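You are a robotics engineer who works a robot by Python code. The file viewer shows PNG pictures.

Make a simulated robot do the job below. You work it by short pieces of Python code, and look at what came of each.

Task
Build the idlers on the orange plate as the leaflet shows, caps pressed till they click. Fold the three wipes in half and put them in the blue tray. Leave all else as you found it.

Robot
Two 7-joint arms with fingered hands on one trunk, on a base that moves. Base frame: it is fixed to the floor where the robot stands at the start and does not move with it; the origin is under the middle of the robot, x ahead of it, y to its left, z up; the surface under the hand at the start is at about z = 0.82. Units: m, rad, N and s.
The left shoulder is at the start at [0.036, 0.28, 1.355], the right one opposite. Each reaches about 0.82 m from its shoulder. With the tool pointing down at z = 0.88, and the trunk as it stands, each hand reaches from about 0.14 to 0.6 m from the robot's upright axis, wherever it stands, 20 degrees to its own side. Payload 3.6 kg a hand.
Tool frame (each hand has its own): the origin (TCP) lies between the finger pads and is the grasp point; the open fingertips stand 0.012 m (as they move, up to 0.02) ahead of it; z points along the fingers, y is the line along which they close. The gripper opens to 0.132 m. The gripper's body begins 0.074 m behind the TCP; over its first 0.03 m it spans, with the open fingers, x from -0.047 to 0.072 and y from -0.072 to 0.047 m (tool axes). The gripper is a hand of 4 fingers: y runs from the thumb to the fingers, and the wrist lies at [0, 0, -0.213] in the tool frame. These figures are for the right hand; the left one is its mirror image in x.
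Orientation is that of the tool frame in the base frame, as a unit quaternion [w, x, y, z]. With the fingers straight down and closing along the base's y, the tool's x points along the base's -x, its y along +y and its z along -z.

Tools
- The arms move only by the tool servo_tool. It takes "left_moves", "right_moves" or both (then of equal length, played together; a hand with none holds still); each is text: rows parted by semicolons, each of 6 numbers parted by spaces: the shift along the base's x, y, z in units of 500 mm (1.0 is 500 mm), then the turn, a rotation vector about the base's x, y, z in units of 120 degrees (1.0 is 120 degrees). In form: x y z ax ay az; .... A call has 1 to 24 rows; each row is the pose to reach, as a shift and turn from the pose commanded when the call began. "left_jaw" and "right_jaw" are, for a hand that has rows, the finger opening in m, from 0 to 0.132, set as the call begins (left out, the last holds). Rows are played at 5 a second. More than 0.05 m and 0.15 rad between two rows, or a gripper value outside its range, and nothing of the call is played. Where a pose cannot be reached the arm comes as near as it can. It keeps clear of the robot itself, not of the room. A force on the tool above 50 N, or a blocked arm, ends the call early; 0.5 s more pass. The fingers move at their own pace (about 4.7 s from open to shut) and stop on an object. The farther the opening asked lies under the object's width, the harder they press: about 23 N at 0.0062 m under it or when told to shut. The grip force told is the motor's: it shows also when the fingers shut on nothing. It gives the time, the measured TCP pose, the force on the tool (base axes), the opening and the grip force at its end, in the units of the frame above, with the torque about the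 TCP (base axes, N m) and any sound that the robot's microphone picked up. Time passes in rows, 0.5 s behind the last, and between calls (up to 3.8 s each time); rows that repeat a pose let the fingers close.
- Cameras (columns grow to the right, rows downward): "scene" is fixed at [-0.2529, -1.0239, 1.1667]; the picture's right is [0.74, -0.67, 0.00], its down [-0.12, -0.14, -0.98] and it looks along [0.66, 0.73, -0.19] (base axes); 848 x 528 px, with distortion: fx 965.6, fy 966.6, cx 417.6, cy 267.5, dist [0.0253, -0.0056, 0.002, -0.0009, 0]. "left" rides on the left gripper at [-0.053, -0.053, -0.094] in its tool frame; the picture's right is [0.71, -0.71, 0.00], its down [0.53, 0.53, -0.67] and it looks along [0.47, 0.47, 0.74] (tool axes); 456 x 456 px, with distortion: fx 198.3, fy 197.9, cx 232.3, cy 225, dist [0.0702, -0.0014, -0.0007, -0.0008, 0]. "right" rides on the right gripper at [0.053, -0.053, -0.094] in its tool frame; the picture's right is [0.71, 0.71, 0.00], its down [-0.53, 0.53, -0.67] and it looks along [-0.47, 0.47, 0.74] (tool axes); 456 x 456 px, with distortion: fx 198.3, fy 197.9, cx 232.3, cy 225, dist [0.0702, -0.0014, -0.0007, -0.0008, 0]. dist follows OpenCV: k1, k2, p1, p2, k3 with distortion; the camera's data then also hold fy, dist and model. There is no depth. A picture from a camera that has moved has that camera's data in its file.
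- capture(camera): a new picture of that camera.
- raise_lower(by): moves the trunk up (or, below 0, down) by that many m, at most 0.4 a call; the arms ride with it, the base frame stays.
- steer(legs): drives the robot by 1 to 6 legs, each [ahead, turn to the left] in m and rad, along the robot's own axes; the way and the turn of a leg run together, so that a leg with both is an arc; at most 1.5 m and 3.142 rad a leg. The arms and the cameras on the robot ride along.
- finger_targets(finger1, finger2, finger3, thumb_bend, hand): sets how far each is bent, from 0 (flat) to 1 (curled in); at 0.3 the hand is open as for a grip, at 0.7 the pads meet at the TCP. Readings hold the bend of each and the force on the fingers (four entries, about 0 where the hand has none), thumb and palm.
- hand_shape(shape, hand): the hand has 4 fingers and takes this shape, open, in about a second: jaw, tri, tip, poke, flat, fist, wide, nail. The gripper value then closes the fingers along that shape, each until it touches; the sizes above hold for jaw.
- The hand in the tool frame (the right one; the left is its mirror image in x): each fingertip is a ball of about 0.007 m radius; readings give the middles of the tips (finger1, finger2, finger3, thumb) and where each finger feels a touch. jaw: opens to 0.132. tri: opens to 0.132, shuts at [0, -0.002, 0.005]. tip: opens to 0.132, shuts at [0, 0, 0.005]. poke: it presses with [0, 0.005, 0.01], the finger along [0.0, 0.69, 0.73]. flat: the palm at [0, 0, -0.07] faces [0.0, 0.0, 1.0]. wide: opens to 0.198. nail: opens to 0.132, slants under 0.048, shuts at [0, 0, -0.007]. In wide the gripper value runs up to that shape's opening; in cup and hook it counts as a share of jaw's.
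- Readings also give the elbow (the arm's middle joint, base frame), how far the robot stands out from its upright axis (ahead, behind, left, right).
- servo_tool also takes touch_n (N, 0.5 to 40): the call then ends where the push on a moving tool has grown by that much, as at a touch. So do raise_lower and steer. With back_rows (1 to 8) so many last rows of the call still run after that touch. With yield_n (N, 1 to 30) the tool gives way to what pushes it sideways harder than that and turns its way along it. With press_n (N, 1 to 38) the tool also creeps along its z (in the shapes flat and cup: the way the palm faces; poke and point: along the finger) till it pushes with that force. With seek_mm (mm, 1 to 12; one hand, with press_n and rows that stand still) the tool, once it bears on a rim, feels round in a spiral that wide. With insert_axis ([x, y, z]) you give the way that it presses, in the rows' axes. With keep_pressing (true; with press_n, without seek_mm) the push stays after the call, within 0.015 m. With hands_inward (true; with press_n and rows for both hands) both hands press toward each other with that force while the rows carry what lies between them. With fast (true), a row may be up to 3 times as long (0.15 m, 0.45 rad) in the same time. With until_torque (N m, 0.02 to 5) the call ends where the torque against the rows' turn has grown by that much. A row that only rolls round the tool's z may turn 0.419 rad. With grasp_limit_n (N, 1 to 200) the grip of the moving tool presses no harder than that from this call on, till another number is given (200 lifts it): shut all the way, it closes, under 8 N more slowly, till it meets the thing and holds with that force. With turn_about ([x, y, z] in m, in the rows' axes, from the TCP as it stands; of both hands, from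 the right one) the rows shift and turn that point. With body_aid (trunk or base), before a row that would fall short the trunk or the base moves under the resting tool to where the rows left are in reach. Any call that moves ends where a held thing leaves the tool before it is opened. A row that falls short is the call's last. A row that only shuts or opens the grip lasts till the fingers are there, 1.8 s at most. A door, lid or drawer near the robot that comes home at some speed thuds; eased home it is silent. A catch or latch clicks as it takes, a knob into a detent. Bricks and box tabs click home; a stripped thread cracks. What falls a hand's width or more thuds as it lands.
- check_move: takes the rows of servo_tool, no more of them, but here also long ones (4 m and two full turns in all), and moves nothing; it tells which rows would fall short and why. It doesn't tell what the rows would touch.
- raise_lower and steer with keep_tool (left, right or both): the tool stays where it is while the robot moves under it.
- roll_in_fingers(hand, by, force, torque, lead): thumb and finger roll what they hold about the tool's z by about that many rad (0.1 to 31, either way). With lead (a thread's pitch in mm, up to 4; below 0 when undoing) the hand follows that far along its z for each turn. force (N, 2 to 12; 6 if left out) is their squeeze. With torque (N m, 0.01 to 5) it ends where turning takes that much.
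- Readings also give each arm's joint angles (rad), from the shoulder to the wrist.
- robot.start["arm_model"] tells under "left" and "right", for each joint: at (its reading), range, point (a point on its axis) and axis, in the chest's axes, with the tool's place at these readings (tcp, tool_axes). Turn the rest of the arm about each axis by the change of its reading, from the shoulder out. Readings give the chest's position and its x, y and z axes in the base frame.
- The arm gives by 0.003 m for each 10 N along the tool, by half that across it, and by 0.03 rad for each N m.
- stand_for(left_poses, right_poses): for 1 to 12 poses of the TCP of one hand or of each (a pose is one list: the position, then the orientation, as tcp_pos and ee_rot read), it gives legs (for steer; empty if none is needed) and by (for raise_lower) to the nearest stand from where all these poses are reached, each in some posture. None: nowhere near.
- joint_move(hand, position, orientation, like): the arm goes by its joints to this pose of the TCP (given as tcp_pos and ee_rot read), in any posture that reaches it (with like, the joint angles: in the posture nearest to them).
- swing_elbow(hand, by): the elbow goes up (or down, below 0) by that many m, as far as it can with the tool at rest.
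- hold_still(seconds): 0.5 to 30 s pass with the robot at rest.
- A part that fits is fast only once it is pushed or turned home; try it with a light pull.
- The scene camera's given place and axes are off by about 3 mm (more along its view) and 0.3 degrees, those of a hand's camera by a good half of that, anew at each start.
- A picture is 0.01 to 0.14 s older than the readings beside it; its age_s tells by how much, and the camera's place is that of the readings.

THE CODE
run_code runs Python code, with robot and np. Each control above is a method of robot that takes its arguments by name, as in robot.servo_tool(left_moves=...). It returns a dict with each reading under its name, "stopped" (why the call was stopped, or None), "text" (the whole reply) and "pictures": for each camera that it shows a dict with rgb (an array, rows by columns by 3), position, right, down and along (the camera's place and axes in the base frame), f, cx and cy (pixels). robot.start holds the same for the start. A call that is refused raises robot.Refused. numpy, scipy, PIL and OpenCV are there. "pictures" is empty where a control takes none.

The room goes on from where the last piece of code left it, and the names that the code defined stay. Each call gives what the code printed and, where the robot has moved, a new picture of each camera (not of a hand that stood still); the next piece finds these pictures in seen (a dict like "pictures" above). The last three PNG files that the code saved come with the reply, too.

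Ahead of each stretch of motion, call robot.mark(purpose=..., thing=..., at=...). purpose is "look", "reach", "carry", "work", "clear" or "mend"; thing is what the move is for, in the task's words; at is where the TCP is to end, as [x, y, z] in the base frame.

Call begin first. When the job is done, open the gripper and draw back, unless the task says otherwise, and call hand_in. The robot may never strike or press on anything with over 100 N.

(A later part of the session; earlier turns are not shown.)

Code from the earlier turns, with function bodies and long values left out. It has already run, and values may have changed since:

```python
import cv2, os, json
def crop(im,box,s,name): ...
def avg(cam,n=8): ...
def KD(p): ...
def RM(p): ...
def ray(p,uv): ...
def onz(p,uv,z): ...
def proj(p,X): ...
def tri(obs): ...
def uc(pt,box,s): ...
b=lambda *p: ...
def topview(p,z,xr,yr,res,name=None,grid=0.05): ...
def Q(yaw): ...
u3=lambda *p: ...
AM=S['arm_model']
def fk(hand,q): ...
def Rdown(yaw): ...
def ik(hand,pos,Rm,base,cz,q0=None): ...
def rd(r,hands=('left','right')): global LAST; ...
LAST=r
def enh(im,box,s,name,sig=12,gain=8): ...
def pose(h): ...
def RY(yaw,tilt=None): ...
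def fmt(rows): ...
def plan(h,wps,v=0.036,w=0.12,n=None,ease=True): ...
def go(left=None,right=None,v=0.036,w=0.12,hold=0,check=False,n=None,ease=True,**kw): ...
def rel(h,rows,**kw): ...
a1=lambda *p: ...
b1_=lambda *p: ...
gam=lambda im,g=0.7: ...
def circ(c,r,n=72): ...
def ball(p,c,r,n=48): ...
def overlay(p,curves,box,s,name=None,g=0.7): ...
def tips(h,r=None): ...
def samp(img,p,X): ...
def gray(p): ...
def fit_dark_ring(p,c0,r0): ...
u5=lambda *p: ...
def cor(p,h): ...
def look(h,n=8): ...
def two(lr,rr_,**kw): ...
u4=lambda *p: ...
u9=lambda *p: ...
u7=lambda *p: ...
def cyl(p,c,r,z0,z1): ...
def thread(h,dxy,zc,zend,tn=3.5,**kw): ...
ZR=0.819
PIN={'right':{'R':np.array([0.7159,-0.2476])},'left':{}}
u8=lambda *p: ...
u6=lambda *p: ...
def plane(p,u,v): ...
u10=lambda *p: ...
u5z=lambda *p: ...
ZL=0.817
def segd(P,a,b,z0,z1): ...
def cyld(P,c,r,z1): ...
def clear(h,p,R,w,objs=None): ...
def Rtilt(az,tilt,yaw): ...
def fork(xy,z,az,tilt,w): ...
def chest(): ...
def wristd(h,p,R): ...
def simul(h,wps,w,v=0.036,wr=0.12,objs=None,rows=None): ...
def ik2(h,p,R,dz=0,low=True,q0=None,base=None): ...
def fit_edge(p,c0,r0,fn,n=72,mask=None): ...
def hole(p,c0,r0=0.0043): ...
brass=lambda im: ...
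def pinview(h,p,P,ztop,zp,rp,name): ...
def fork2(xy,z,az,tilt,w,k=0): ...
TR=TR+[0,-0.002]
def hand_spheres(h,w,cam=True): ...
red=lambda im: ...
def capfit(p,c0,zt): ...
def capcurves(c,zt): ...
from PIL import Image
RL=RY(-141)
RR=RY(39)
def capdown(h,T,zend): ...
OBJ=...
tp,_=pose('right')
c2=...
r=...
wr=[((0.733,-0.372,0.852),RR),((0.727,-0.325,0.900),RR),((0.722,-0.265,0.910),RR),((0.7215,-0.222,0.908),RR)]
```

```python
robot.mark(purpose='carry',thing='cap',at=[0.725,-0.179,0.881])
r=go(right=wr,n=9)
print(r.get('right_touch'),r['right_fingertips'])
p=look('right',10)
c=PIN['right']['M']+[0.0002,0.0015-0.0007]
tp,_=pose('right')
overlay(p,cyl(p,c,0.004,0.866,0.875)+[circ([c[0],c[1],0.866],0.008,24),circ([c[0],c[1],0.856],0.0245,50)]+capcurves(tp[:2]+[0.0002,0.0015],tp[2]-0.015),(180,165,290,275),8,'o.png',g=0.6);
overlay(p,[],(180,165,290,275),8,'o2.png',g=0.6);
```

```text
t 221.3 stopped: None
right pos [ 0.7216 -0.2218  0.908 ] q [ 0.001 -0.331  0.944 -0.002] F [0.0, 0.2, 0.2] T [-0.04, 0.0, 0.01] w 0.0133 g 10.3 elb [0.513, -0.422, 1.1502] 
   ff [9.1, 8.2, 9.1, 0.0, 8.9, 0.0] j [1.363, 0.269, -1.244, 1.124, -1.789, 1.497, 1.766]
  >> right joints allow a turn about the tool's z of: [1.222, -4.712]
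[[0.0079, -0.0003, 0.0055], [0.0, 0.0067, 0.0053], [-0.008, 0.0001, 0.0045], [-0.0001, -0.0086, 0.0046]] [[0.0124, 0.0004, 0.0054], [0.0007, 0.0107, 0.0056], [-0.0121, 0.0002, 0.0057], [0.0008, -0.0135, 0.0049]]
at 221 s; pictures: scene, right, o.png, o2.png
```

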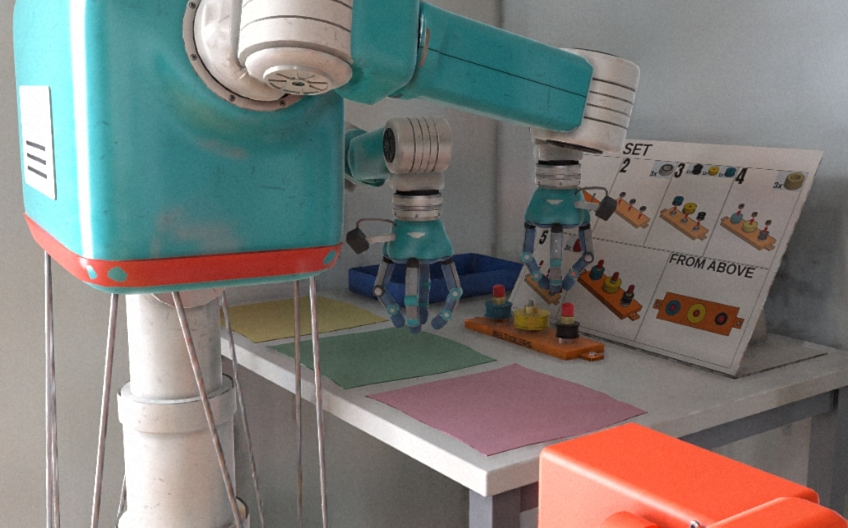

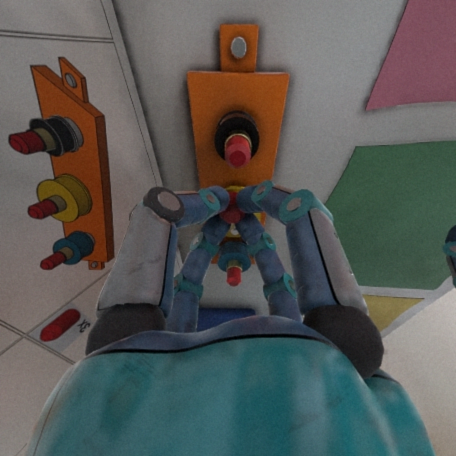

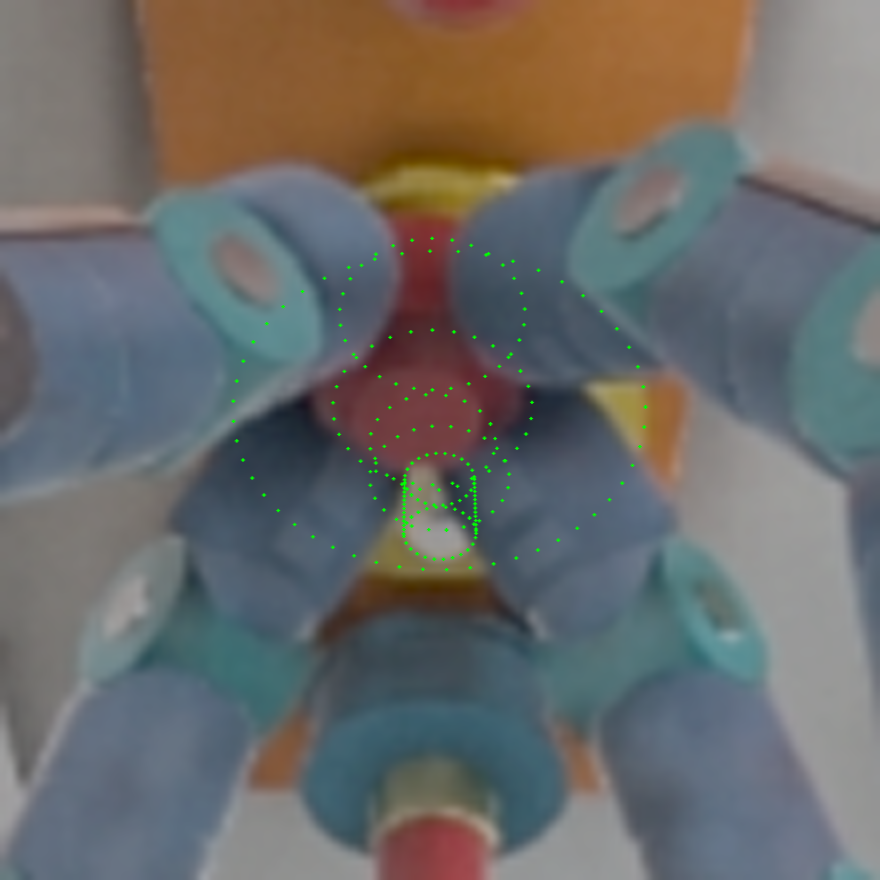

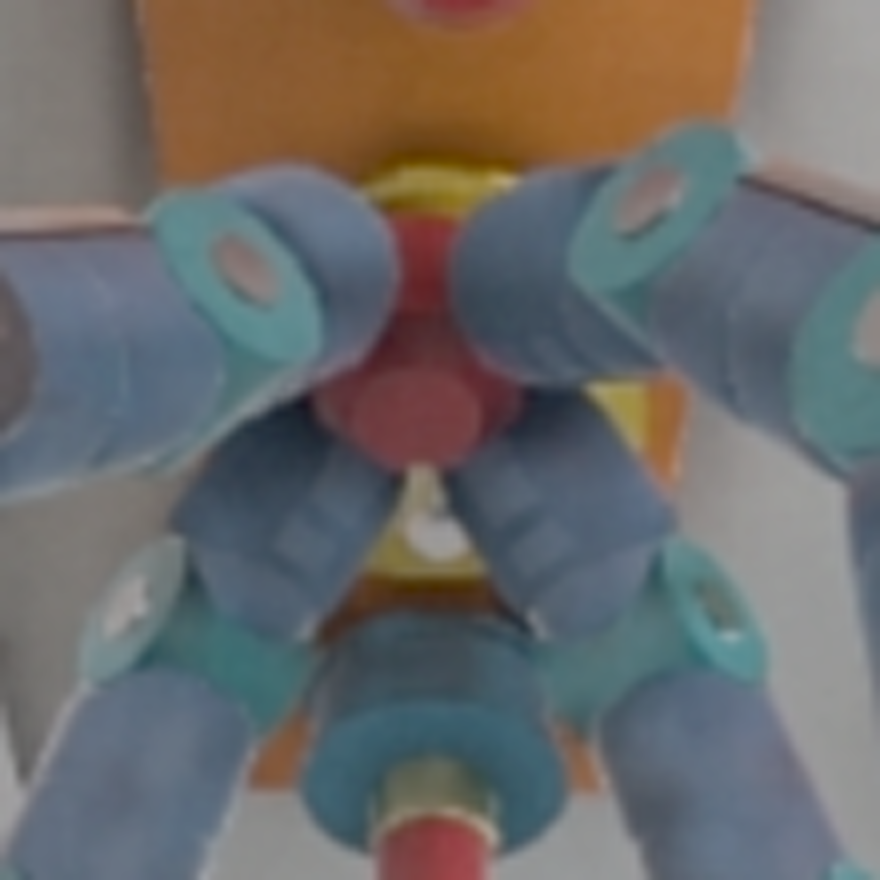

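```python
r=capdown('right',(0.7241,-0.1776),0.881)
F=r['right_contact_force']; tp,_=pose('right')
if tp[2]<0.8875:
    robot.mark(purpose='work',thing='cap',at=[0.724,-0.178,0.879])
    r=rel('right',[[0,0,0]]*5,press_n=18,insert_axis=[0,0,-1])
```

```text
t 225.7 stopped: stopped in row 15 (right hand): the force on the tool changed by as much as was asked; the commanded pose now lies on the row's line, as far along as the tool got
right pos [ 0.724  -0.1778  0.8834] q [ 0.002 -0.331  0.944 -0.002] F [-0.5, 1.1, 2.4] T [-0.05, -0.05, 0.01] w 0.0137 g 14.3 elb [0.515, -0.374, 1.1391] 
   ff [12.1, 12.8, 12.6, 0.0, 13.7, 0.0] j [1.37, 0.113, -1.272, 0.955, -1.808, 1.449, 1.756]
  >> right joints allow a turn about the tool's z of: [1.222, -4.712] | stopped in row 15 (right hand): the force on the tool changed by as much as was asked; the commanded pose now lies on the row's line, as far along as the tool got
t 227.2 stopped: None
right pos [ 0.7245 -0.1767  0.879 ] q [ 0.004 -0.332  0.943 -0.002] F [-1.9, 1.4, 15.1] T [-0.12, -0.01, -0.01] w 0.0148 g 14.3 elb [0.514, -0.3719, 1.137] 
   ff [15.7, 13.6, 13.0, 0.0, 16.2, 0.0] j [1.367, 0.105, -1.276, 0.939, -1.812, 1.436, 1.747]
  >> right joints allow a turn about the tool's z of: [1.222, -4.712] | heard: snap
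at 227 s; pictures: scene, right
```

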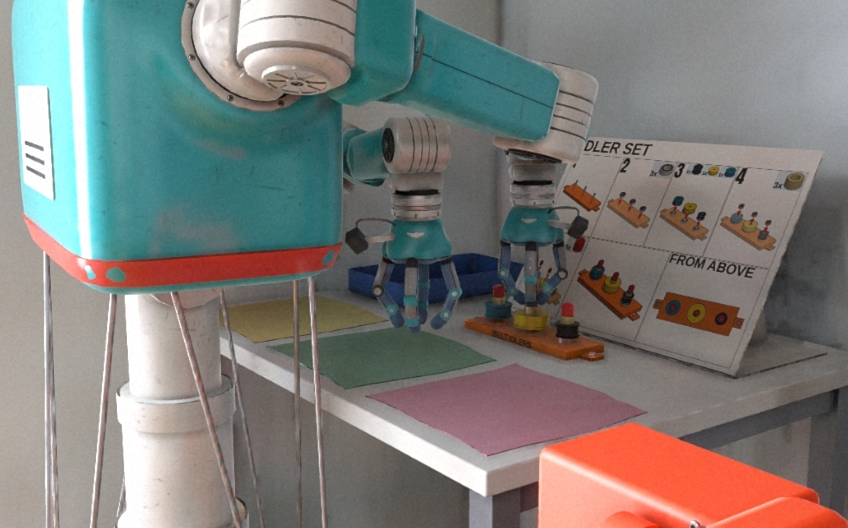

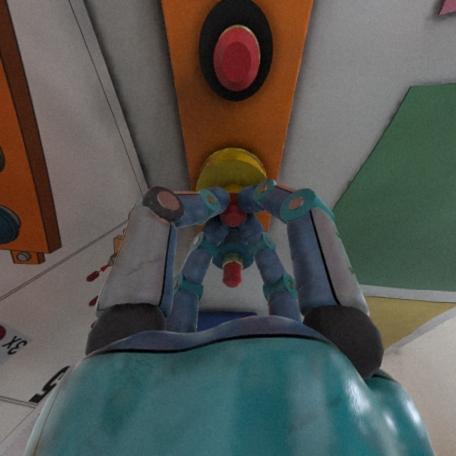

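```python
robot.mark(purpose='work',thing='cap',at=[0.724,-0.177,0.882])
r=rel('right',[[0,0,0.004],[0,0,0.008],[0,0,0.0105],[0,0,0.012]])
S0=avg('scene',8)
topview(S0,0.820,(0.33,0.72),(-0.50,0.32),0.001,'tv.png',0.05)
L0=look('left',6)
topview(L0,ZL+0.001,(0.33,0.72),(-0.50,0.10),0.0007,'tv2.png',0.05);
```

```text
t 228.5 stopped: None
right pos [ 0.7243 -0.1777  0.8824] q [ 0.001 -0.331  0.944 -0.001] F [-0.1, 3.0, -2.0] T [-0.04, 0.0, 0.01] w 0.0137 g 13.7 elb [0.5151, -0.3752, 1.1391] 
   ff [9.6, 10.0, 10.3, 0.0, 10.8, 0.1] j [1.37, 0.113, -1.274, 0.955, -1.806, 1.447, 1.754]
  >> right joints allow a turn about the tool's z of: [1.222, -4.712]
at 228 s; pictures: scene, right, tv.png, tv2.png
```

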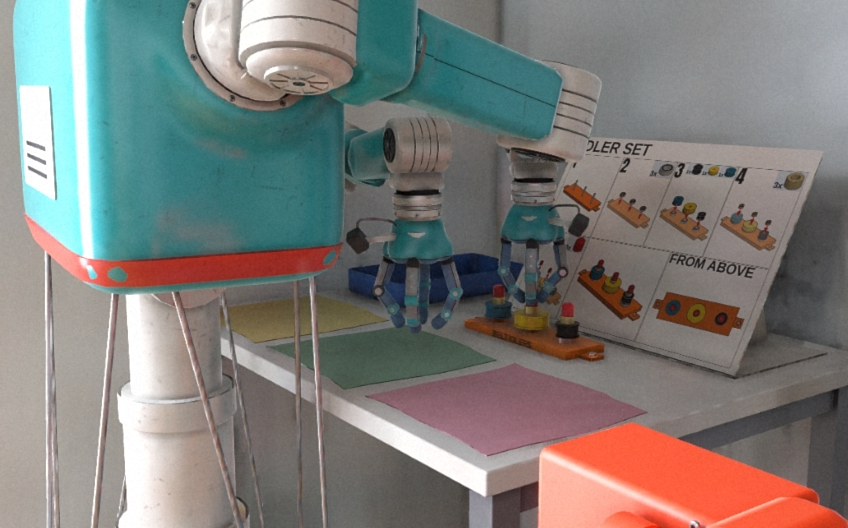

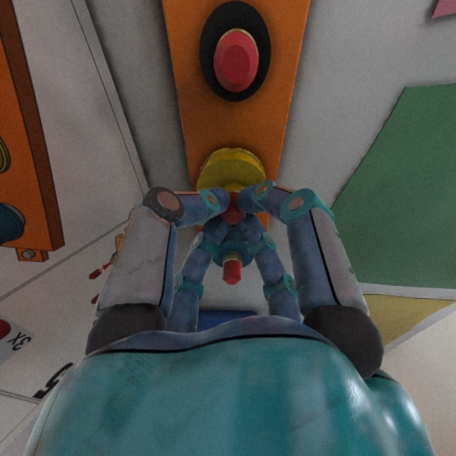

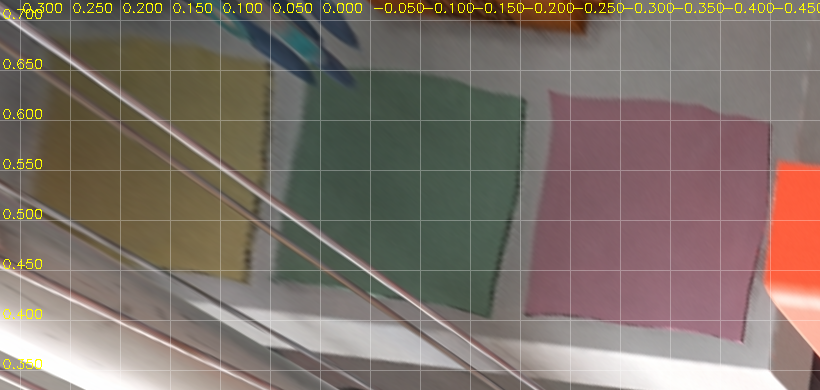

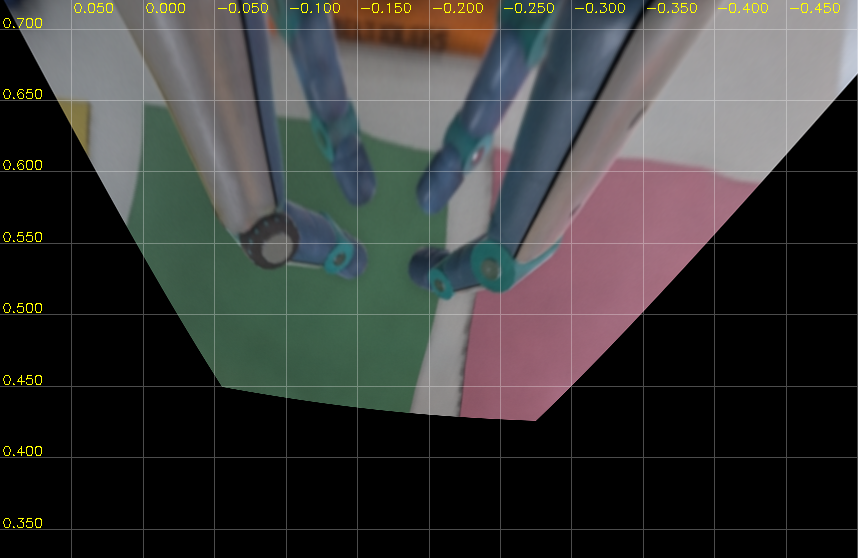

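```python
TC=TR.mean(0) if hasattr(TR,'mean') else np.mean(TR,0); TC=np.array(TC)[:2]
TRa=np.array(TR)[:,:2]; TU=(TRa[1]-TRa[0]+TRa[2]-TRa[3]); TU/=np.linalg.norm(TU); TV=np.array([-TU[1],TU[0]]); print(TC,TU,TV)
def tp_(u,v,z): return np.r_[TC+u*TU+v*TV,z]
for th in (0.55,0.62,0.7):
  for tilt in (32,40):
    print('th',th,'tilt',tilt)
    for v,z in ((-0.06,0.975),(0.05,0.862)):
        Rl=Rtilt(186,tilt,-52); Rr=Rtilt(218,tilt,128)
        a=ik2('left',tp_(-0.09,v,z),Rl,base=(0,0,th+0.225),low=False); b=ik2('right',tp_(0.07,v,z),Rr,base=(0,0,th+0.225),low=False)
        print('  ',v,z,'L',a['err'],a['el'],a['d'],a['q'],'R',b['err'],b['el'],b['d'],b['q'])
for v,z in ((-0.06,0.975),(0,0.91),(0.05,0.862)):
    print(clear('left',tp_(-0.09,v,z),Rtilt(186,38,-52),0.04,{}),clear('right',tp_(0.07,v,z),Rtilt(218,38,128),0.04,{}))
print(np.array(AM['left']['range']).T, np.array(AM['right']['range']).T)
```

```text
[0.8555 0.1451] [ 0.9927 -0.1209] [0.1209 0.9927]
th 0.55 tilt 32
   -0.06 0.975 L 0.0 [0.413 0.254 1.132] 0.534 [ 1.34  0.06 -1.05  1.16  0.77 -1.31  1.41] R 0.0 [ 0.722 -0.258  1.194] 0.524 [ 1.36  0.75 -1.32  1.23 -1.97  1.    0.76]
   0.05 0.862 L 0.0 [0.388 0.28  1.09 ] 0.565 [ 1.19  0.13 -1.12  0.91  0.8  -0.97  1.18] R 0.032 [ 0.626 -0.097  1.121] 0.603 [ 1.33  0.1  -1.5   0.19 -1.66  0.59  0.34]
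th 0.55 tilt 40
   -0.06 0.975 L 0.0 [0.402 0.267 1.111] 0.513 [ 1.26  0.09 -1.06  1.3   0.59 -1.27  1.5 ] R 0.0 [ 0.724 -0.277  1.197] 0.503 [ 1.35  0.81 -1.4   1.36 -2.15  0.88  0.96]
   0.05 0.862 L 0.0 [0.369 0.296 1.068] 0.548 [ 1.1   0.18 -1.11  1.05  0.6  -0.91  1.3 ] R 0.009 [ 0.624 -0.097  1.115] 0.603 [ 1.32  0.09 -1.5   0.19 -1.74  0.53  0.42]
th 0.62 tilt 32
   -0.06 0.975 L 0.0 [0.4   0.236 1.141] 0.55 [ 1.39 -0.03 -1.07  1.04  0.81 -1.25  1.35] R 0.0 [ 0.739 -0.264  1.198] 0.505 [ 1.32  0.88 -1.32  1.35 -2.    1.01  0.84]
   0.05 0.862 L 0.0 [0.382 0.251 1.101] 0.582 [ 1.25  0.   -1.15  0.72  0.88 -0.91  1.07] R 0.007 [ 0.641 -0.082  1.125] 0.603 [ 1.33  0.16 -1.47  0.19 -1.64  0.7   0.32]
th 0.62 tilt 40
   -0.06 0.975 L 0.0 [0.389 0.252 1.119] 0.529 [ 1.31  0.01 -1.08  1.19  0.62 -1.21  1.45] R 0.0 [ 0.74  -0.281  1.2  ] 0.483 [ 1.31  0.93 -1.38  1.48 -2.18  0.9   1.03]
   0.05 0.862 L 0.0 [0.364 0.273 1.079] 0.565 [ 1.16  0.08 -1.14  0.9   0.67 -0.84  1.23] R 0.0 [ 0.678 -0.127  1.125] 0.591 [ 1.28  0.34 -1.48  0.6  -2.04  0.63  0.77]
th 0.7 tilt 32
   -0.06 0.975 L 0.0 [0.387 0.212 1.152] 0.568 [ 1.46 -0.15 -1.08  0.88  0.86 -1.18  1.27] R 0.0 [ 0.756 -0.268  1.204] 0.483 [ 1.28  1.02 -1.31  1.48 -2.02  1.02  0.91]
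   0.05 0.862 L 0.0 [0.381 0.191 1.121] 0.602 [ 1.36 -0.22 -1.15  0.32  1.07 -0.78  0.82] R 0.0 [ 0.701 -0.12   1.131] 0.587 [ 1.26  0.45 -1.39  0.66 -1.95  0.78  0.66]
th 0.7 tilt 40
   -0.06 0.975 L 0.0 [0.375 0.232 1.129] 0.547 [ 1.36 -0.09 -1.1   1.06  0.67 -1.14  1.39] R 0.0 [ 0.756 -0.283  1.205] 0.462 [ 1.26  1.06 -1.37  1.59 -2.22  0.92  1.1 ]
   0.05 0.862 L 0.0 [0.359 0.241 1.093] 0.584 [ 1.24 -0.07 -1.18  0.69  0.78 -0.75  1.12] R 0.0 [ 0.715 -0.142  1.136] 0.569 [ 1.26  0.54 -1.52  0.86 -2.16  0.66  1.  ]
{'leaf': (152, 4), 'tray': (94, 3), 'table': (133, 3), 'wall': (175, 4)} {'leaf': (56, 7), 'tray': (92, 1), 'table': (130, 1), 'wall': (184, 4)}
{'leaf': (175, 4), 'tray': (38, 4), 'table': (68, 3), 'wall': (114, 4)} {'leaf': (103, 6), 'tray': (54, 4), 'table': (65, 1), 'wall': (123, 4)}
{'leaf': (192, 7), 'tray': (-8, 4), 'table': (20, 3), 'wall': (64, 4)} {'leaf': (122, 6), 'tray': (0, 2), 'table': (17, 1), 'wall': (73, 4)}
[[-1.1519 -0.4014 -2.5656  0.0349 -2.8623 -2.0071 -3.002 ]
 [ 2.9671  2.5656  2.5656  2.5133  2.8623  2.0071  3.002 ]] [[-1.1519 -0.4014 -2.5656  0.0349 -2.8623 -2.0071 -3.002 ]
 [ 2.9671  2.5656  2.5656  2.5133  2.8623  2.0071  3.002 ]]
at 228 s; pictures: none, as the robot has not moved
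```

```python
def sync(h,wps,N,i0=0,i1=None):
    "rows for one hand that start at row i0 and end at row i1 of N"
    i1=N if i1 is None else i1
    R=list(plan(h,wps,n=i1-i0)); return [np.zeros(6)]*i0+R+[R[-1]]*(N-i1)
def steps(R):
    D=np.diff(np.r_[np.zeros((1,6)),np.array(R)],axis=0); return round(np.linalg.norm(D[:,:3],axis=1).max(),3),round(np.linalg.norm(D[:,3:],axis=1).max(),3)
def gap(lr,rr_):
    pl,_=pose('left'); pr,_=pose('right'); return np.round([np.linalg.norm(pl+a[:3]-pr-b[:3]) for a,b in zip(lr,rr_)],3)
def chk(lr,rr_):
    r=robot.check_move(left_moves=fmt(lr),right_moves=fmt(rr_)); print(steps(lr),steps(rr_),r['text'].split('\n')[0][:600]); return 'every row' in r['text']
OBJ={'teal':((0.731,-0.107),0.02,0.858),'c1':((0.731,-0.107),0.008,0.884),'yel':((0.725,-0.178),0.025,0.858),'c2':((0.725,-0.178),0.008,0.884),'blk':((0.716,-0.247),0.016,0.858),'c3':((0.716,-0.247),0.008,0.884)}
mL=np.array([0.506,-0.232]); mR=np.array([0.478,-0.450]); e=(mL-mR)/np.linalg.norm(mL-mR)
gL=mL-0.028*e; gR=mR+0.028*e; print(gL,gR,np.linalg.norm(gL-gR))
tp,_=pose('right')
wr=[((tp[0],tp[1],0.906),RR),((0.705,-0.225,0.918),RR),((0.62,-0.38,0.895),RR),((gR[0],gR[1],0.858),RR)]
wl=[((gL[0],gL[1],0.856),RL)]
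N=15; rr_=sync('right',wr,N); lr=sync('left',wl,N,9,N)
print(gap(lr,rr_)); chk(lr,rr_); simul('right',wr,0.045,rows=rr_); simul('left',wl,0.045,rows=lr)
chk(lr+[lr[-1]+[0,0,-0.028,0,0,0]],rr_+[rr_[-1]+[0,0,-0.028,0,0,0]])
print(ik2('right',(*gR,0.83),RR,low=False))
```

```text
[ 0.5024 -0.2598] [ 0.4816 -0.4222] 0.16379080963497994
[0.206 0.205 0.2   0.196 0.197 0.204 0.215 0.226 0.233 0.227 0.216 0.201 0.186 0.173 0.164]
(np.float64(0.019), np.float64(0.001)) (np.float64(0.036), np.float64(0.006)) every row is in reach
15 rows {'leaf': (69, 4), 'tray': (226, 4), 'table': (29, 0), 'wall': (438, 6), 'teal': (44, 1), 'c1': (40, 1), 'yel': (31, 3), 'c2': (17, 3), 'blk': (46, 0), 'c3': (20, 2)} d max 0.561 elbow y bound -0.129
15 rows {'leaf': (243, 4), 'tray': (266, 4), 'table': (27, 0), 'wall': (453, 6), 'teal': (157, 4), 'c1': (162, 4), 'yel': (146, 4), 'c2': (157, 4), 'blk': (153, 4), 'c3': (155, 4)} d max 0.486 elbow y bound 0.129
(np.float64(0.028), np.float64(0.001)) (np.float64(0.036), np.float64(0.006)) every row is in reach
{'err': 0.0, 'el': array([ 0.333, -0.651,  1.139]), 'd': 0.325, 'q': array([ 0.91,  1.13, -1.38,  2.2 , -2.04,  1.28,  1.98])}
at 228 s; pictures: scene
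```

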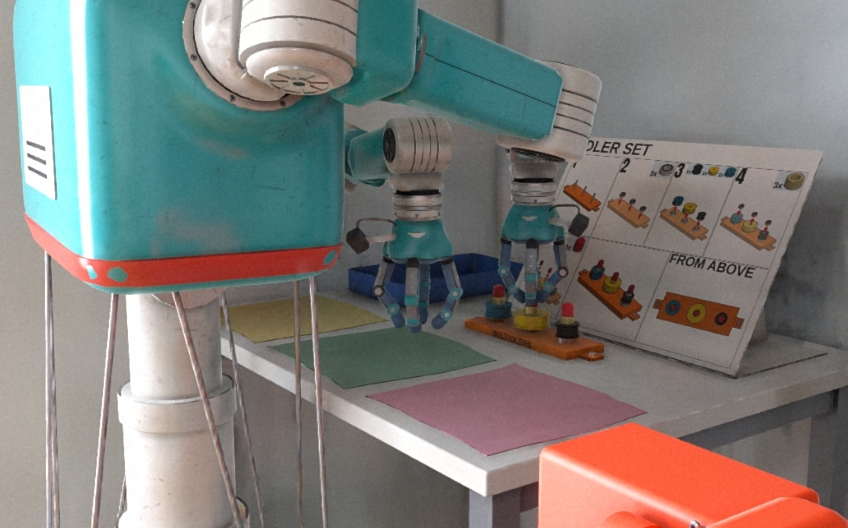

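```python
robot.mark(purpose='clear',thing='cap',at=[0.724,-0.178,0.906])
r=rel('right',[[0,0,0]],right_jaw=0.03)
tp,_=pose('right')
wr=[((tp[0],tp[1],0.906),RR),((0.705,-0.225,0.918),RR),((0.62,-0.38,0.895),RR),((gR[0],gR[1],0.858),RR)]
N=14; rr_=sync('right',wr,N); lr=sync('left',wl,N,8,N)
if LAST['right_width']>0.022:
    robot.mark(purpose='reach',thing='pink wipe',at=[gR[0],gR[1],0.831])
    r=two(lr,rr_,left_jaw=0.046,right_jaw=0.046)
    PL=look('left',6); PR=look('right',6)
    a=topview(PL,ZL+0.001,(0.33,0.68),(-0.52,-0.15),0.0007,None,0.05); b=topview(PR,ZR+0.001,(0.33,0.68),(-0.52,-0.15),0.0007,None,0.05)
    Image.fromarray(np.hstack([a,b])).save('tv.png')
```

```text
t 229.6 stopped: None
right pos [ 0.7238 -0.1783  0.8839] q [ 0.002 -0.331  0.944 -0.002] F [0.0, 0.5, 0.5] T [-0.09, 0.01, 0.0] w 0.0299 g 0.0 elb [0.515, -0.3751, 1.14] 
   ff [0.0, 0.1, 0.0, 0.0, 0.0, 0.0] j [1.372, 0.117, -1.272, 0.96, -1.806, 1.45, 1.759]
  >> right joints allow a turn about the tool's z of: [1.222, -4.712]
t 233.1 stopped: None
left pos [ 0.503  -0.2599  0.8559] q [-0.001  0.942  0.335  0.   ] F [-0.3, -0.2, 0.4] T [0.03, -0.03, -0.01] w 0.0461 g 0.0 elb [0.567, 0.0221, 1.065] 
   ff [0.1, 0.0, 0.0, 0.0, 0.1, 0.1] j [1.14, -0.045, -1.278, 1.473, 1.049, -1.642, 0.998]
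right pos [ 0.4819 -0.4214  0.8584] q [-0.002 -0.336  0.942  0.002] F [-0.2, 0.5, 0.5] T [-0.08, -0.01, 0.0] w 0.0457 g 0.0 elb [0.3261, -0.655, 1.143] 
   ff [0.1, 0.1, 0.0, 0.1, 0.1, 0.0] j [0.894, 1.157, -1.271, 2.253, -1.977, 1.363, 1.963]
  >> left joints allow a turn about the tool's z of: [4.014, -1.571] | right joints allow a turn about the tool's z of: [1.047, -5.411]
at 233 s; pictures: scene, right, left, tv.png
```

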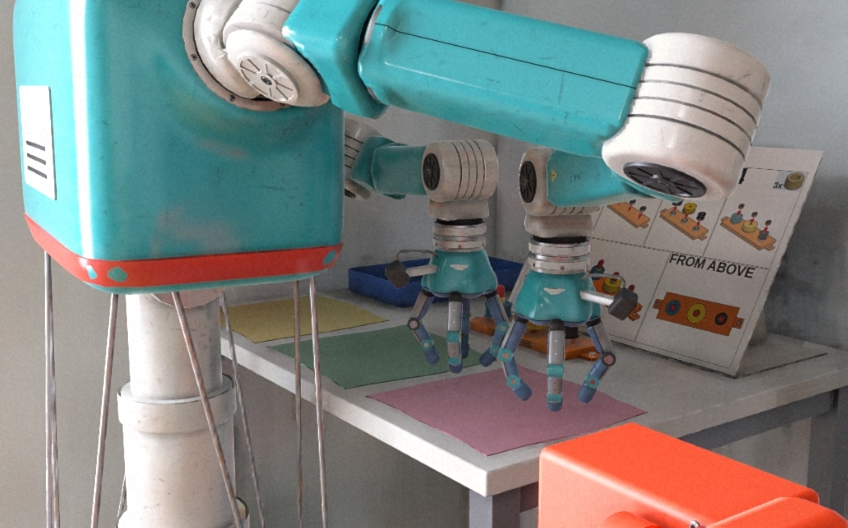

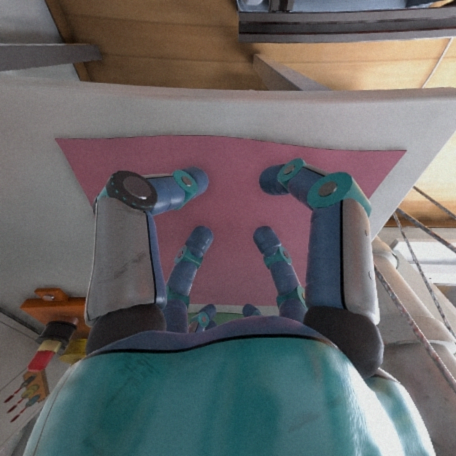

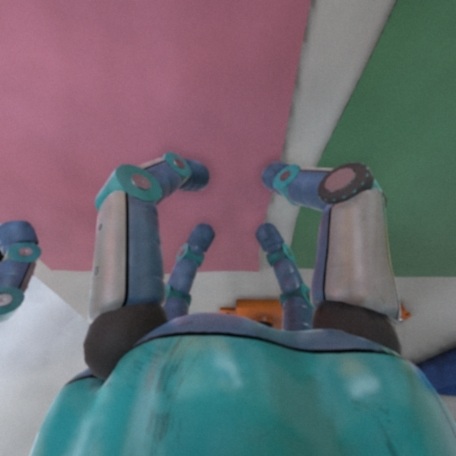

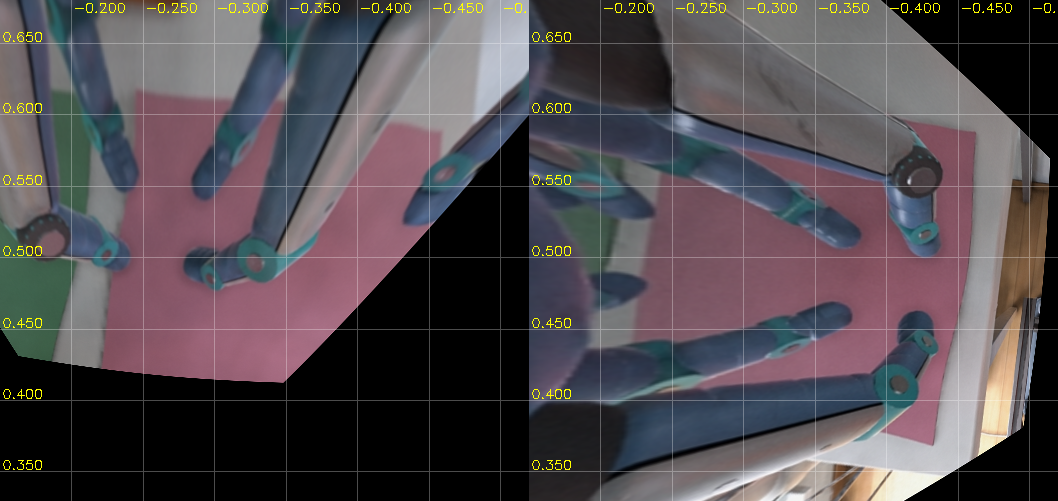

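```python
gL=np.array([0.5035,-0.258]); gR=np.array([0.4805,-0.427])
robot.mark(purpose='reach',thing='pink wipe',at=[gR[0],gR[1],0.831])
r=go(left=[((*gL,0.8325),RL)],right=[((*gR,0.8345),RR)],n=4)
r=two([[0,0,0]]*4,[[0,0,0]]*4,press_n=7)
print(r['left_fingertips'],r['right_fingertips'],r.get('left_touch'),r.get('right_touch'))
```

```text
t 234.2 stopped: None
left pos [ 0.5031 -0.2582  0.8326] q [-0.001  0.942  0.335  0.001] F [-0.3, -0.2, 0.2] T [0.03, -0.04, 0.0] w 0.0461 g 0.1 elb [0.5621, 0.0238, 1.0549] 
   ff [0.0, 0.0, 0.0, 0.0, 0.0, 0.1] j [1.107, -0.049, -1.312, 1.438, 1.019, -1.599, 0.979]
right pos [ 0.4807 -0.4275  0.8343] q [ 0.    -0.335  0.942 -0.001] F [-0.1, 0.5, 0.5] T [-0.08, 0.0, 0.0] w 0.0457 g 0.0 elb [0.3209, -0.6549, 1.1321] 
   ff [0.1, 0.0, 0.0, 0.0, 0.0, 0.1] j [0.848, 1.143, -1.293, 2.213, -2.042, 1.326, 1.944]
  >> left joints allow a turn about the tool's z of: [4.014, -1.571] | right joints allow a turn about the tool's z of: [1.571, -5.411]
t 235.6 stopped: None
left pos [ 0.5028 -0.258   0.8302] q [0.    0.942 0.335 0.001] F [-0.2, 1.1, 9.4] T [0.08, 0.07, -0.02] w 0.0464 g 0.1 elb [0.5623, 0.0252, 1.0538] 
   ff [0.1, 0.0, 0.0, 0.0, 0.0, 0.0] j [1.101, -0.051, -1.314, 1.433, 1.016, -1.593, 0.976]
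right pos [ 0.4804 -0.4273  0.8319] q [-0.001 -0.335  0.942 -0.002] F [-0.7, 0.4, 7.6] T [-0.15, 0.16, 0.01] w 0.0468 g 0.2 elb [0.322, -0.6538, 1.13] 
   ff [0.0, 0.1, 0.0, 0.0, 0.0, 0.0] j [0.846, 1.138, -1.297, 2.204, -2.046, 1.328, 1.943]
  >> left joints allow a turn about the tool's z of: [4.014, -1.571] | right joints allow a turn about the tool's z of: [1.571, -5.411]
[[-0.0302, -0.0003, 0.0048], [-0.0002, 0.0293, 0.0043], [0.0303, -0.0005, 0.0046], [0.0007, -0.0304, 0.0045]] [[0.0302, 0.0002, 0.0054], [0.0, 0.0301, 0.0042], [-0.0297, -0.0004, 0.0054], [0.0001, -0.0299, 0.0054]] None None
at 236 s; pictures: scene, right, left
```

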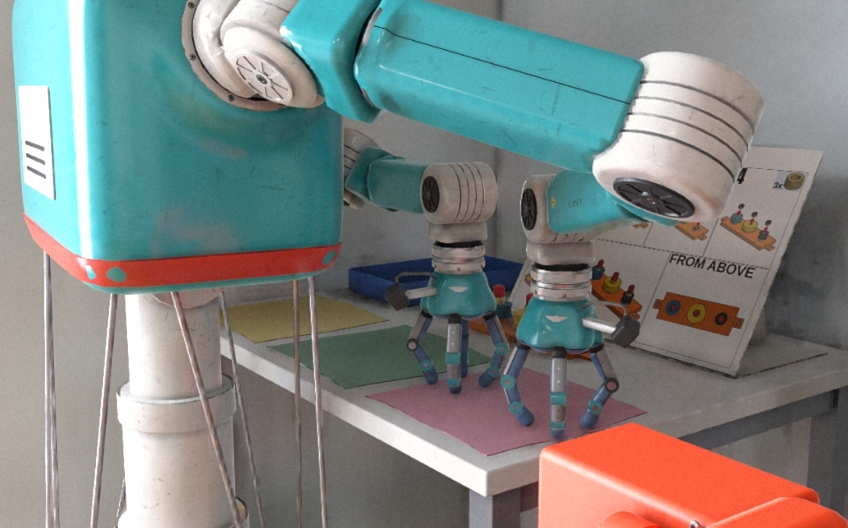

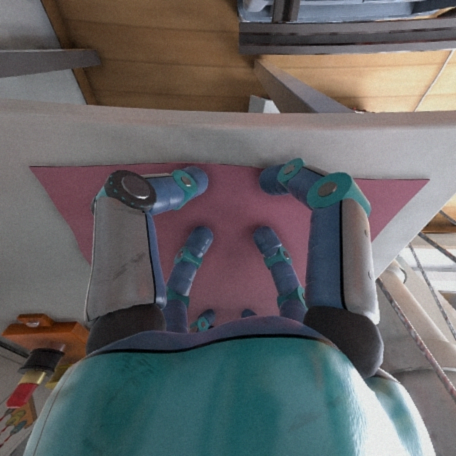

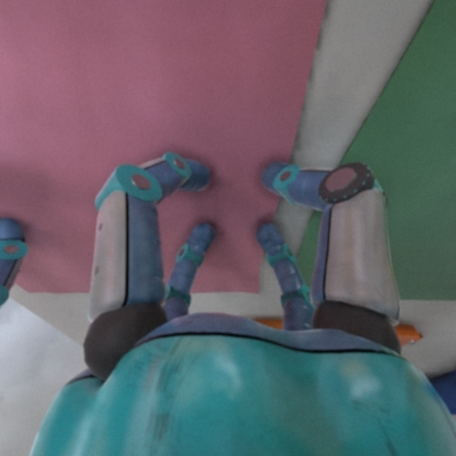

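```python
robot.mark(purpose='work',thing='pink wipe',at=[gR[0],gR[1],0.832])
r=two([[0,0,0]]*4,[[0,0,0]]*4,press_n=7,left_jaw=0.0,right_jaw=0.0,grasp_limit_n=7.5)
print(r['left_fingertips'],r['right_fingertips'],r.get('left_touch'),r.get('right_touch'))
def zoomscene(box,s,name='z.png',g=0.8,n=4):
    q=avg('scene',n); x0,y0,x1,y1=box
    Image.fromarray(cv2.resize(gam(q['rgb'],g)[y0:y1,x0:x1],None,fx=s,fy=s,interpolation=cv2.INTER_CUBIC)).save(name); return q
zoomscene((350,320,670,470),3);
```

```text
t 240.1 stopped: stopped in row 1 (left hand): the held thing left the tool; the commanded pose is now the measured one
left pos [ 0.5032 -0.2583  0.8349] q [0.001 0.943 0.334 0.002] F [-0.4, 0.0, 0.3] T [0.0, -0.06, -0.01] w 0.0 g 7.3 elb [0.563, 0.025, 1.0551] 
   ff [0.0, 0.0, 0.0, 0.1, 0.1, 0.0] j [1.107, -0.047, -1.307, 1.447, 1.018, -1.604, 0.979]
right pos [ 0.479  -0.4267  0.8357] q [-0.001 -0.337  0.941  0.001] F [-1.2, -0.4, 3.5] T [-0.08, -0.01, 0.01] w 0.0007 g 0.0 elb [0.3211, -0.6549, 1.1319] 
   ff [0.0, 0.1, 0.0, 0.1, 0.1, 0.0] j [0.848, 1.147, -1.29, 2.218, -2.035, 1.332, 1.941]
  >> left joints allow a turn about the tool's z of: [4.014, -1.571] | right joints allow a turn about the tool's z of: [1.571, -5.411] | stopped in row 1 (left hand): the held thing left the tool; the commanded pose is now the measured one
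[[-0.0086, 0.0008, 0.0082], [-0.0004, -0.0032, 0.0063], [0.0089, 0.0002, 0.0064], [0.0002, -0.0112, 0.0069]] [[0.0099, -0.0006, 0.0047], [0.0003, 0.0087, 0.0087], [-0.0018, -0.0001, 0.0079], [0.0001, -0.0114, 0.006]] None None
at 240 s; pictures: scene, right, left, z.png
```

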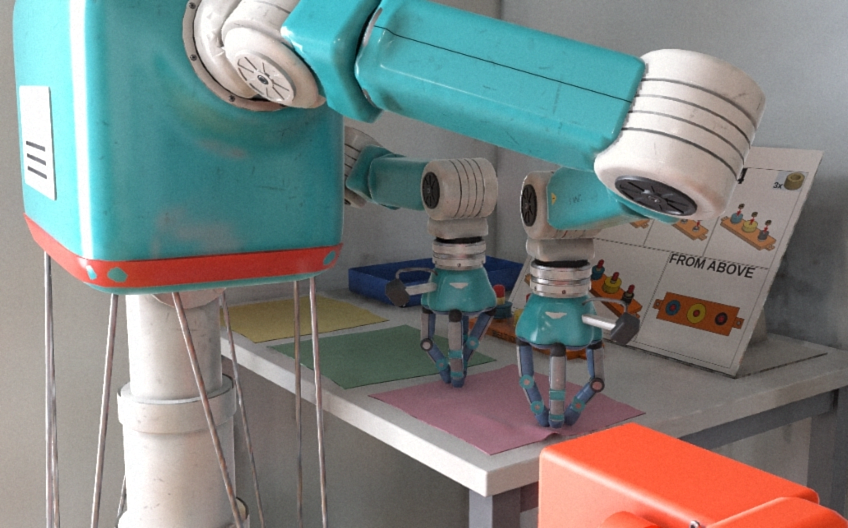

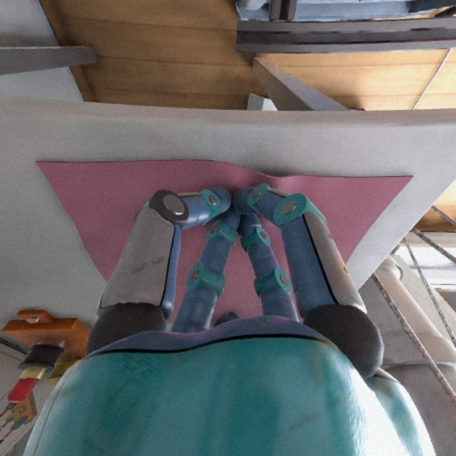

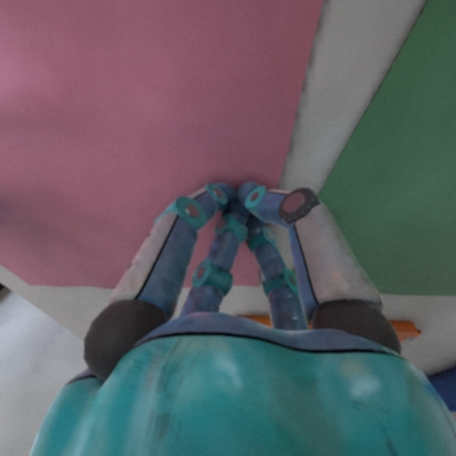

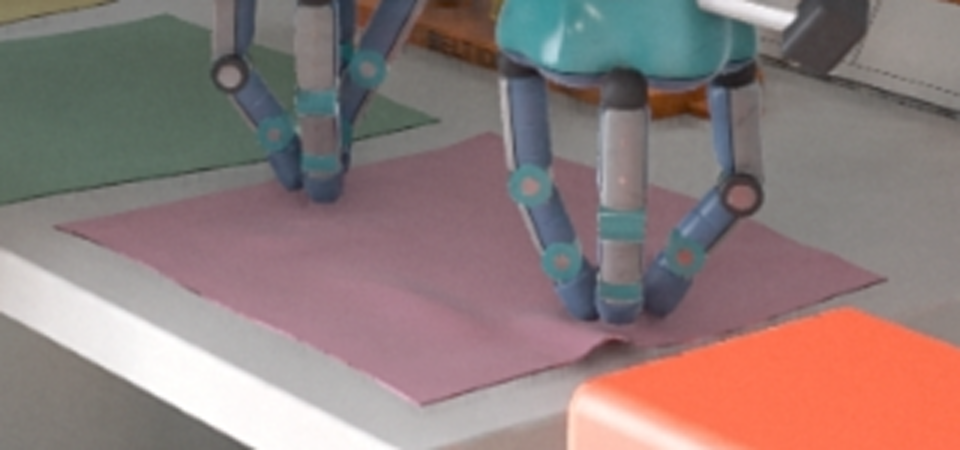

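```python
robot.mark(purpose='mend',thing='pink wipe',at=[0.479,-0.441,0.865])
pl,_=pose('left'); pr,_=pose('right')
r=go(left=[((pl[0],pl[1],0.85),RL),((0.505,-0.243,0.865),RY(-125))],right=[((pr[0],pr[1],0.85),RR),((0.479,-0.441,0.867),RY(55))],n=5,left_jaw=0.03,right_jaw=0.03)
r=robot.hand_shape(shape='tip',hand='left'); rd(r,['left'])
r=robot.hand_shape(shape='tip',hand='right'); rd(r,['right'])
print(r['left_fingertips'],r['right_fingertips'],r['left_bend'],r['right_bend'])
PL=look('left',6); PR=look('right',6)
a=topview(PL,ZL+0.001,(0.33,0.68),(-0.52,-0.15),0.0007,None,0.05); b=topview(PR,ZR+0.001,(0.33,0.68),(-0.52,-0.15),0.0007,None,0.05)
Image.fromarray(np.hstack([a,b])).save('tv.png')
```

```text
t 241.8 stopped: None
left pos [ 0.5048 -0.2434  0.8642] q [ 0.002  0.887  0.462 -0.001] F [-0.4, -0.2, 0.1] T [0.04, -0.05, 0.0] w 0.0317 g 0.1 elb [0.569, 0.038, 1.0529] 
   ff [0.0, 0.0, 0.1, 0.0, 0.0, 0.0] j [1.084, -0.003, -1.227, 1.567, 1.007, -1.712, 1.274]
right pos [ 0.4798 -0.4413  0.8662] q [-0.001 -0.461  0.887  0.002] F [0.0, 0.4, 0.5] T [-0.07, 0.02, 0.0] w 0.0288 g 0.2 elb [0.3119, -0.664, 1.1599] 
   ff [0.0, 0.0, 0.0, 0.0, 0.0, 0.0] j [0.902, 1.23, -1.267, 2.26, -1.943, 1.332, 1.635]
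  >> left joints allow a turn about the tool's z of: [4.363, -1.571] | right joints allow a turn about the tool's z of: [1.396, -4.712]
t 242.7 stopped: None
left pos [ 0.5046 -0.2436  0.8642] q [ 0.002  0.887  0.461 -0.001] F [-0.5, -0.2, 0.2] T [0.03, -0.06, 0.0] w 0.1246 g 0.0 elb [0.569, 0.038, 1.0529] 
   ff [0.0, 0.0, 0.0, 0.0, 0.1, 0.1] j [1.086, -0.005, -1.227, 1.566, 1.007, -1.712, 1.272]
t 243.6 stopped: None
right pos [ 0.4797 -0.4412  0.866 ] q [-0.001 -0.46   0.888  0.002] F [0.0, 0.5, 0.5] T [-0.1, 0.02, 0.0] w 0.1289 g 0.0 elb [0.3119, -0.664, 1.1588] 
   ff [0.1, 0.0, 0.0, 0.0, 0.0, 0.0] j [0.901, 1.23, -1.267, 2.26, -1.943, 1.332, 1.637]
[[-0.0954, -0.0003, -0.0087], [-0.0001, 0.072, 0.0043], [0.0961, 0.0002, -0.0094], [-0.0005, -0.0721, 0.005]] [[0.0925, -0.0004, -0.0055], [0.0003, 0.0715, 0.0064], [-0.0909, -0.0007, -0.0045], [0.0003, -0.0716, 0.0057]] [0.05, 0.3, 0.05, 0.31] [0.09, 0.31, 0.11, 0.32]
at 244 s; pictures: scene, right, left, tv.png
```

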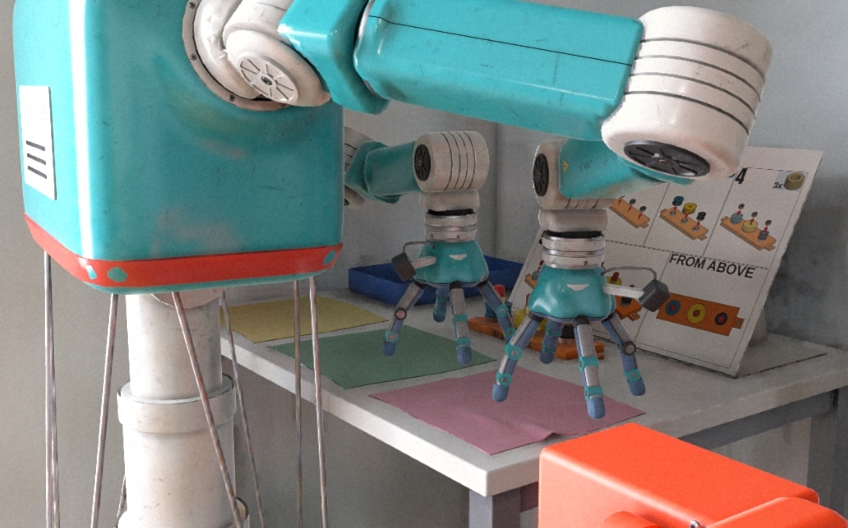

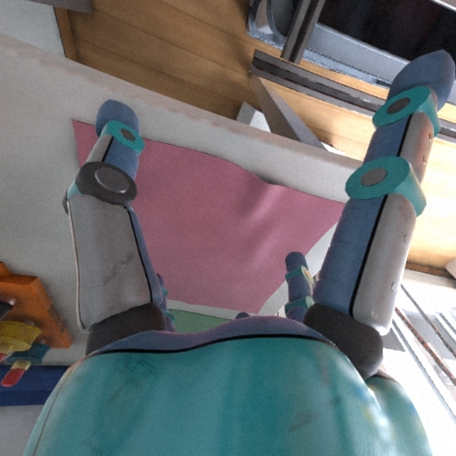

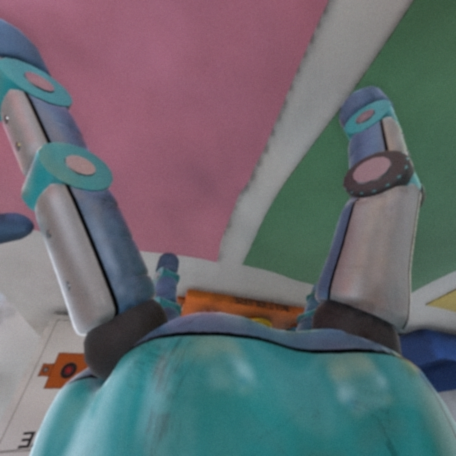

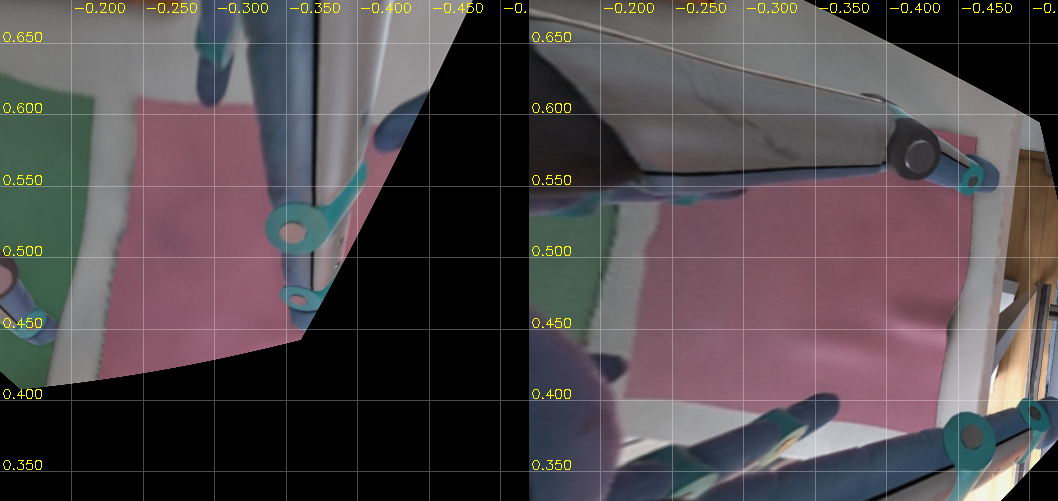

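```python
gL=np.array([0.5045,-0.2435]); gR=np.array([0.4795,-0.440])
for off in (8,12):
    RLp=RY(-97.3-off); RRp=RY(82.7-off)
    go(left=[((*gL,0.85),RLp),((*gL,0.829),RLp)],right=[((*gR,0.85),RRp),((*gR,0.831),RRp)],check=True)
```

```text
5 rows: every row is in reach
left fingertips at the last pose, as now bent (base frame): [[0.48, -0.336, 0.838], [0.575, -0.263, 0.824], [0.53, -0.151, 0.838], [0.436, -0.225, 0.824]]
right fingertips at the last pose, as now bent (base frame): [[0.455, -0.53, 0.837], [0.41, -0.421, 0.825], [0.503, -0.352, 0.836], [0.549, -0.459, 0.825]]
5 rows: every row is in reach
left fingertips at the last pose, as now bent (base frame): [[0.473, -0.334, 0.838], [0.574, -0.268, 0.824], [0.537, -0.153, 0.838], [0.437, -0.22, 0.824]]
right fingertips at the last pose, as now bent (base frame): [[0.449, -0.528, 0.837], [0.411, -0.416, 0.825], [0.509, -0.354, 0.836], [0.547, -0.463, 0.825]]
at 244 s; pictures: scene
```

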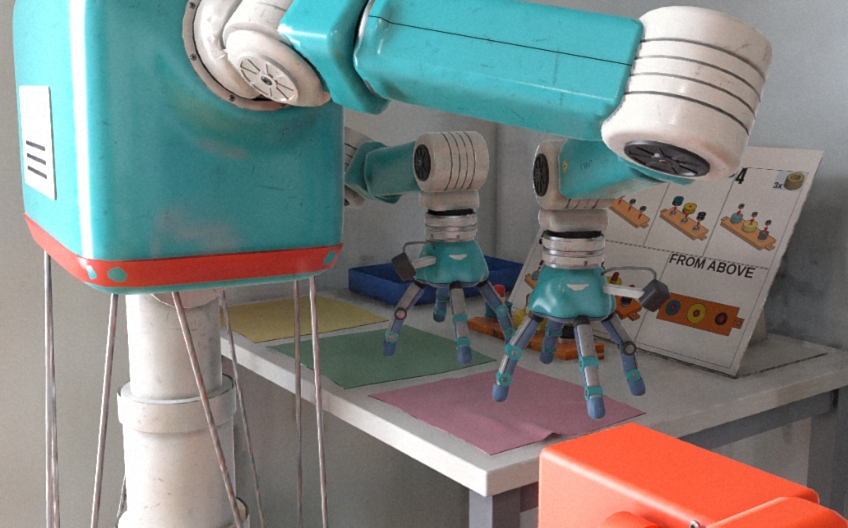

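```python
RLp=RY(-107.3); RRp=RY(72.7)
robot.mark(purpose='reach',thing='pink wipe',at=[gR[0],gR[1],0.832])
r=go(left=[((*gL,0.848),RLp),((*gL,0.8335),RLp)],right=[((*gR,0.850),RRp),((*gR,0.8355),RRp)],n=12,left_jaw=0.052,right_jaw=0.056)
if LAST['left_width']<0.06 and LAST['right_width']<0.064:
    r=two([[0,0,0]]*4,[[0,0,0]]*4,press_n=7)
print(r['left_fingertips'],r['right_fingertips'])
zoomscene((350,320,670,470),3);
```

```text
t 246.5 stopped: None
left pos [ 0.5054 -0.2435  0.834 ] q [-0.001  0.806  0.592 -0.001] F [-0.3, 0.0, 0.2] T [0.01, -0.04, 0.01] w 0.0522 g 0.0 elb [0.554, 0.041, 1.0302] 
   ff [0.1, 0.0, 0.0, 0.0, 0.0, 0.0] j [1.0, -0.028, -1.23, 1.506, 0.92, -1.696, 1.517]
right pos [ 0.4786 -0.4398  0.8356] q [-0.001 -0.593  0.805 -0.004] F [-0.2, 0.7, 0.5] T [-0.12, -0.02, 0.0] w 0.0547 g 0.1 elb [0.3181, -0.6601, 1.1469] 
   ff [0.0, 0.1, 0.1, 0.0, 0.1, 0.0] j [0.894, 1.19, -1.353, 2.217, -2.026, 1.274, 1.347]
  >> left joints allow a turn about the tool's z of: [4.712, -1.222] | right joints allow a turn about the tool's z of: [1.745, -4.538]
t 248.0 stopped: None
left pos [ 0.504  -0.2434  0.8305] q [ 0.001  0.806  0.592 -0.002] F [0.3, 0.5, 7.7] T [0.02, -0.01, 0.03] w 0.0515 g 0.0 elb [0.553, 0.042, 1.0289] 
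   ff [0.0, 0.0, 0.0, 0.1, 0.2, 0.0] j [0.993, -0.03, -1.237, 1.504, 0.911, -1.686, 1.517]
right pos [ 0.4789 -0.4399  0.8318] q [ 0.    -0.594  0.804 -0.002] F [-0.9, -1.2, 6.2] T [-0.07, 0.19, 0.07] w 0.058 g 3.6 elb [0.318, -0.659, 1.1449] 
   ff [0.0, 0.0, 0.0, 0.1, 0.0, 0.0] j [0.887, 1.185, -1.354, 2.204, -2.032, 1.267, 1.337]
  >> left joints allow a turn about the tool's z of: [4.712, -1.222] | right joints allow a turn about the tool's z of: [1.745, -4.538]
[[-0.093, -0.0004, -0.0072], [-0.0002, 0.0333, 0.0054], [0.0961, 0.0002, -0.0094], [-0.0004, -0.0335, 0.005]] [[0.0931, 0.0001, -0.0063], [-0.0001, 0.0339, 0.0047], [-0.0921, -0.0003, -0.0057], [-0.0008, -0.0346, 0.0051]]
at 248 s; pictures: scene, right, left, z.png
```

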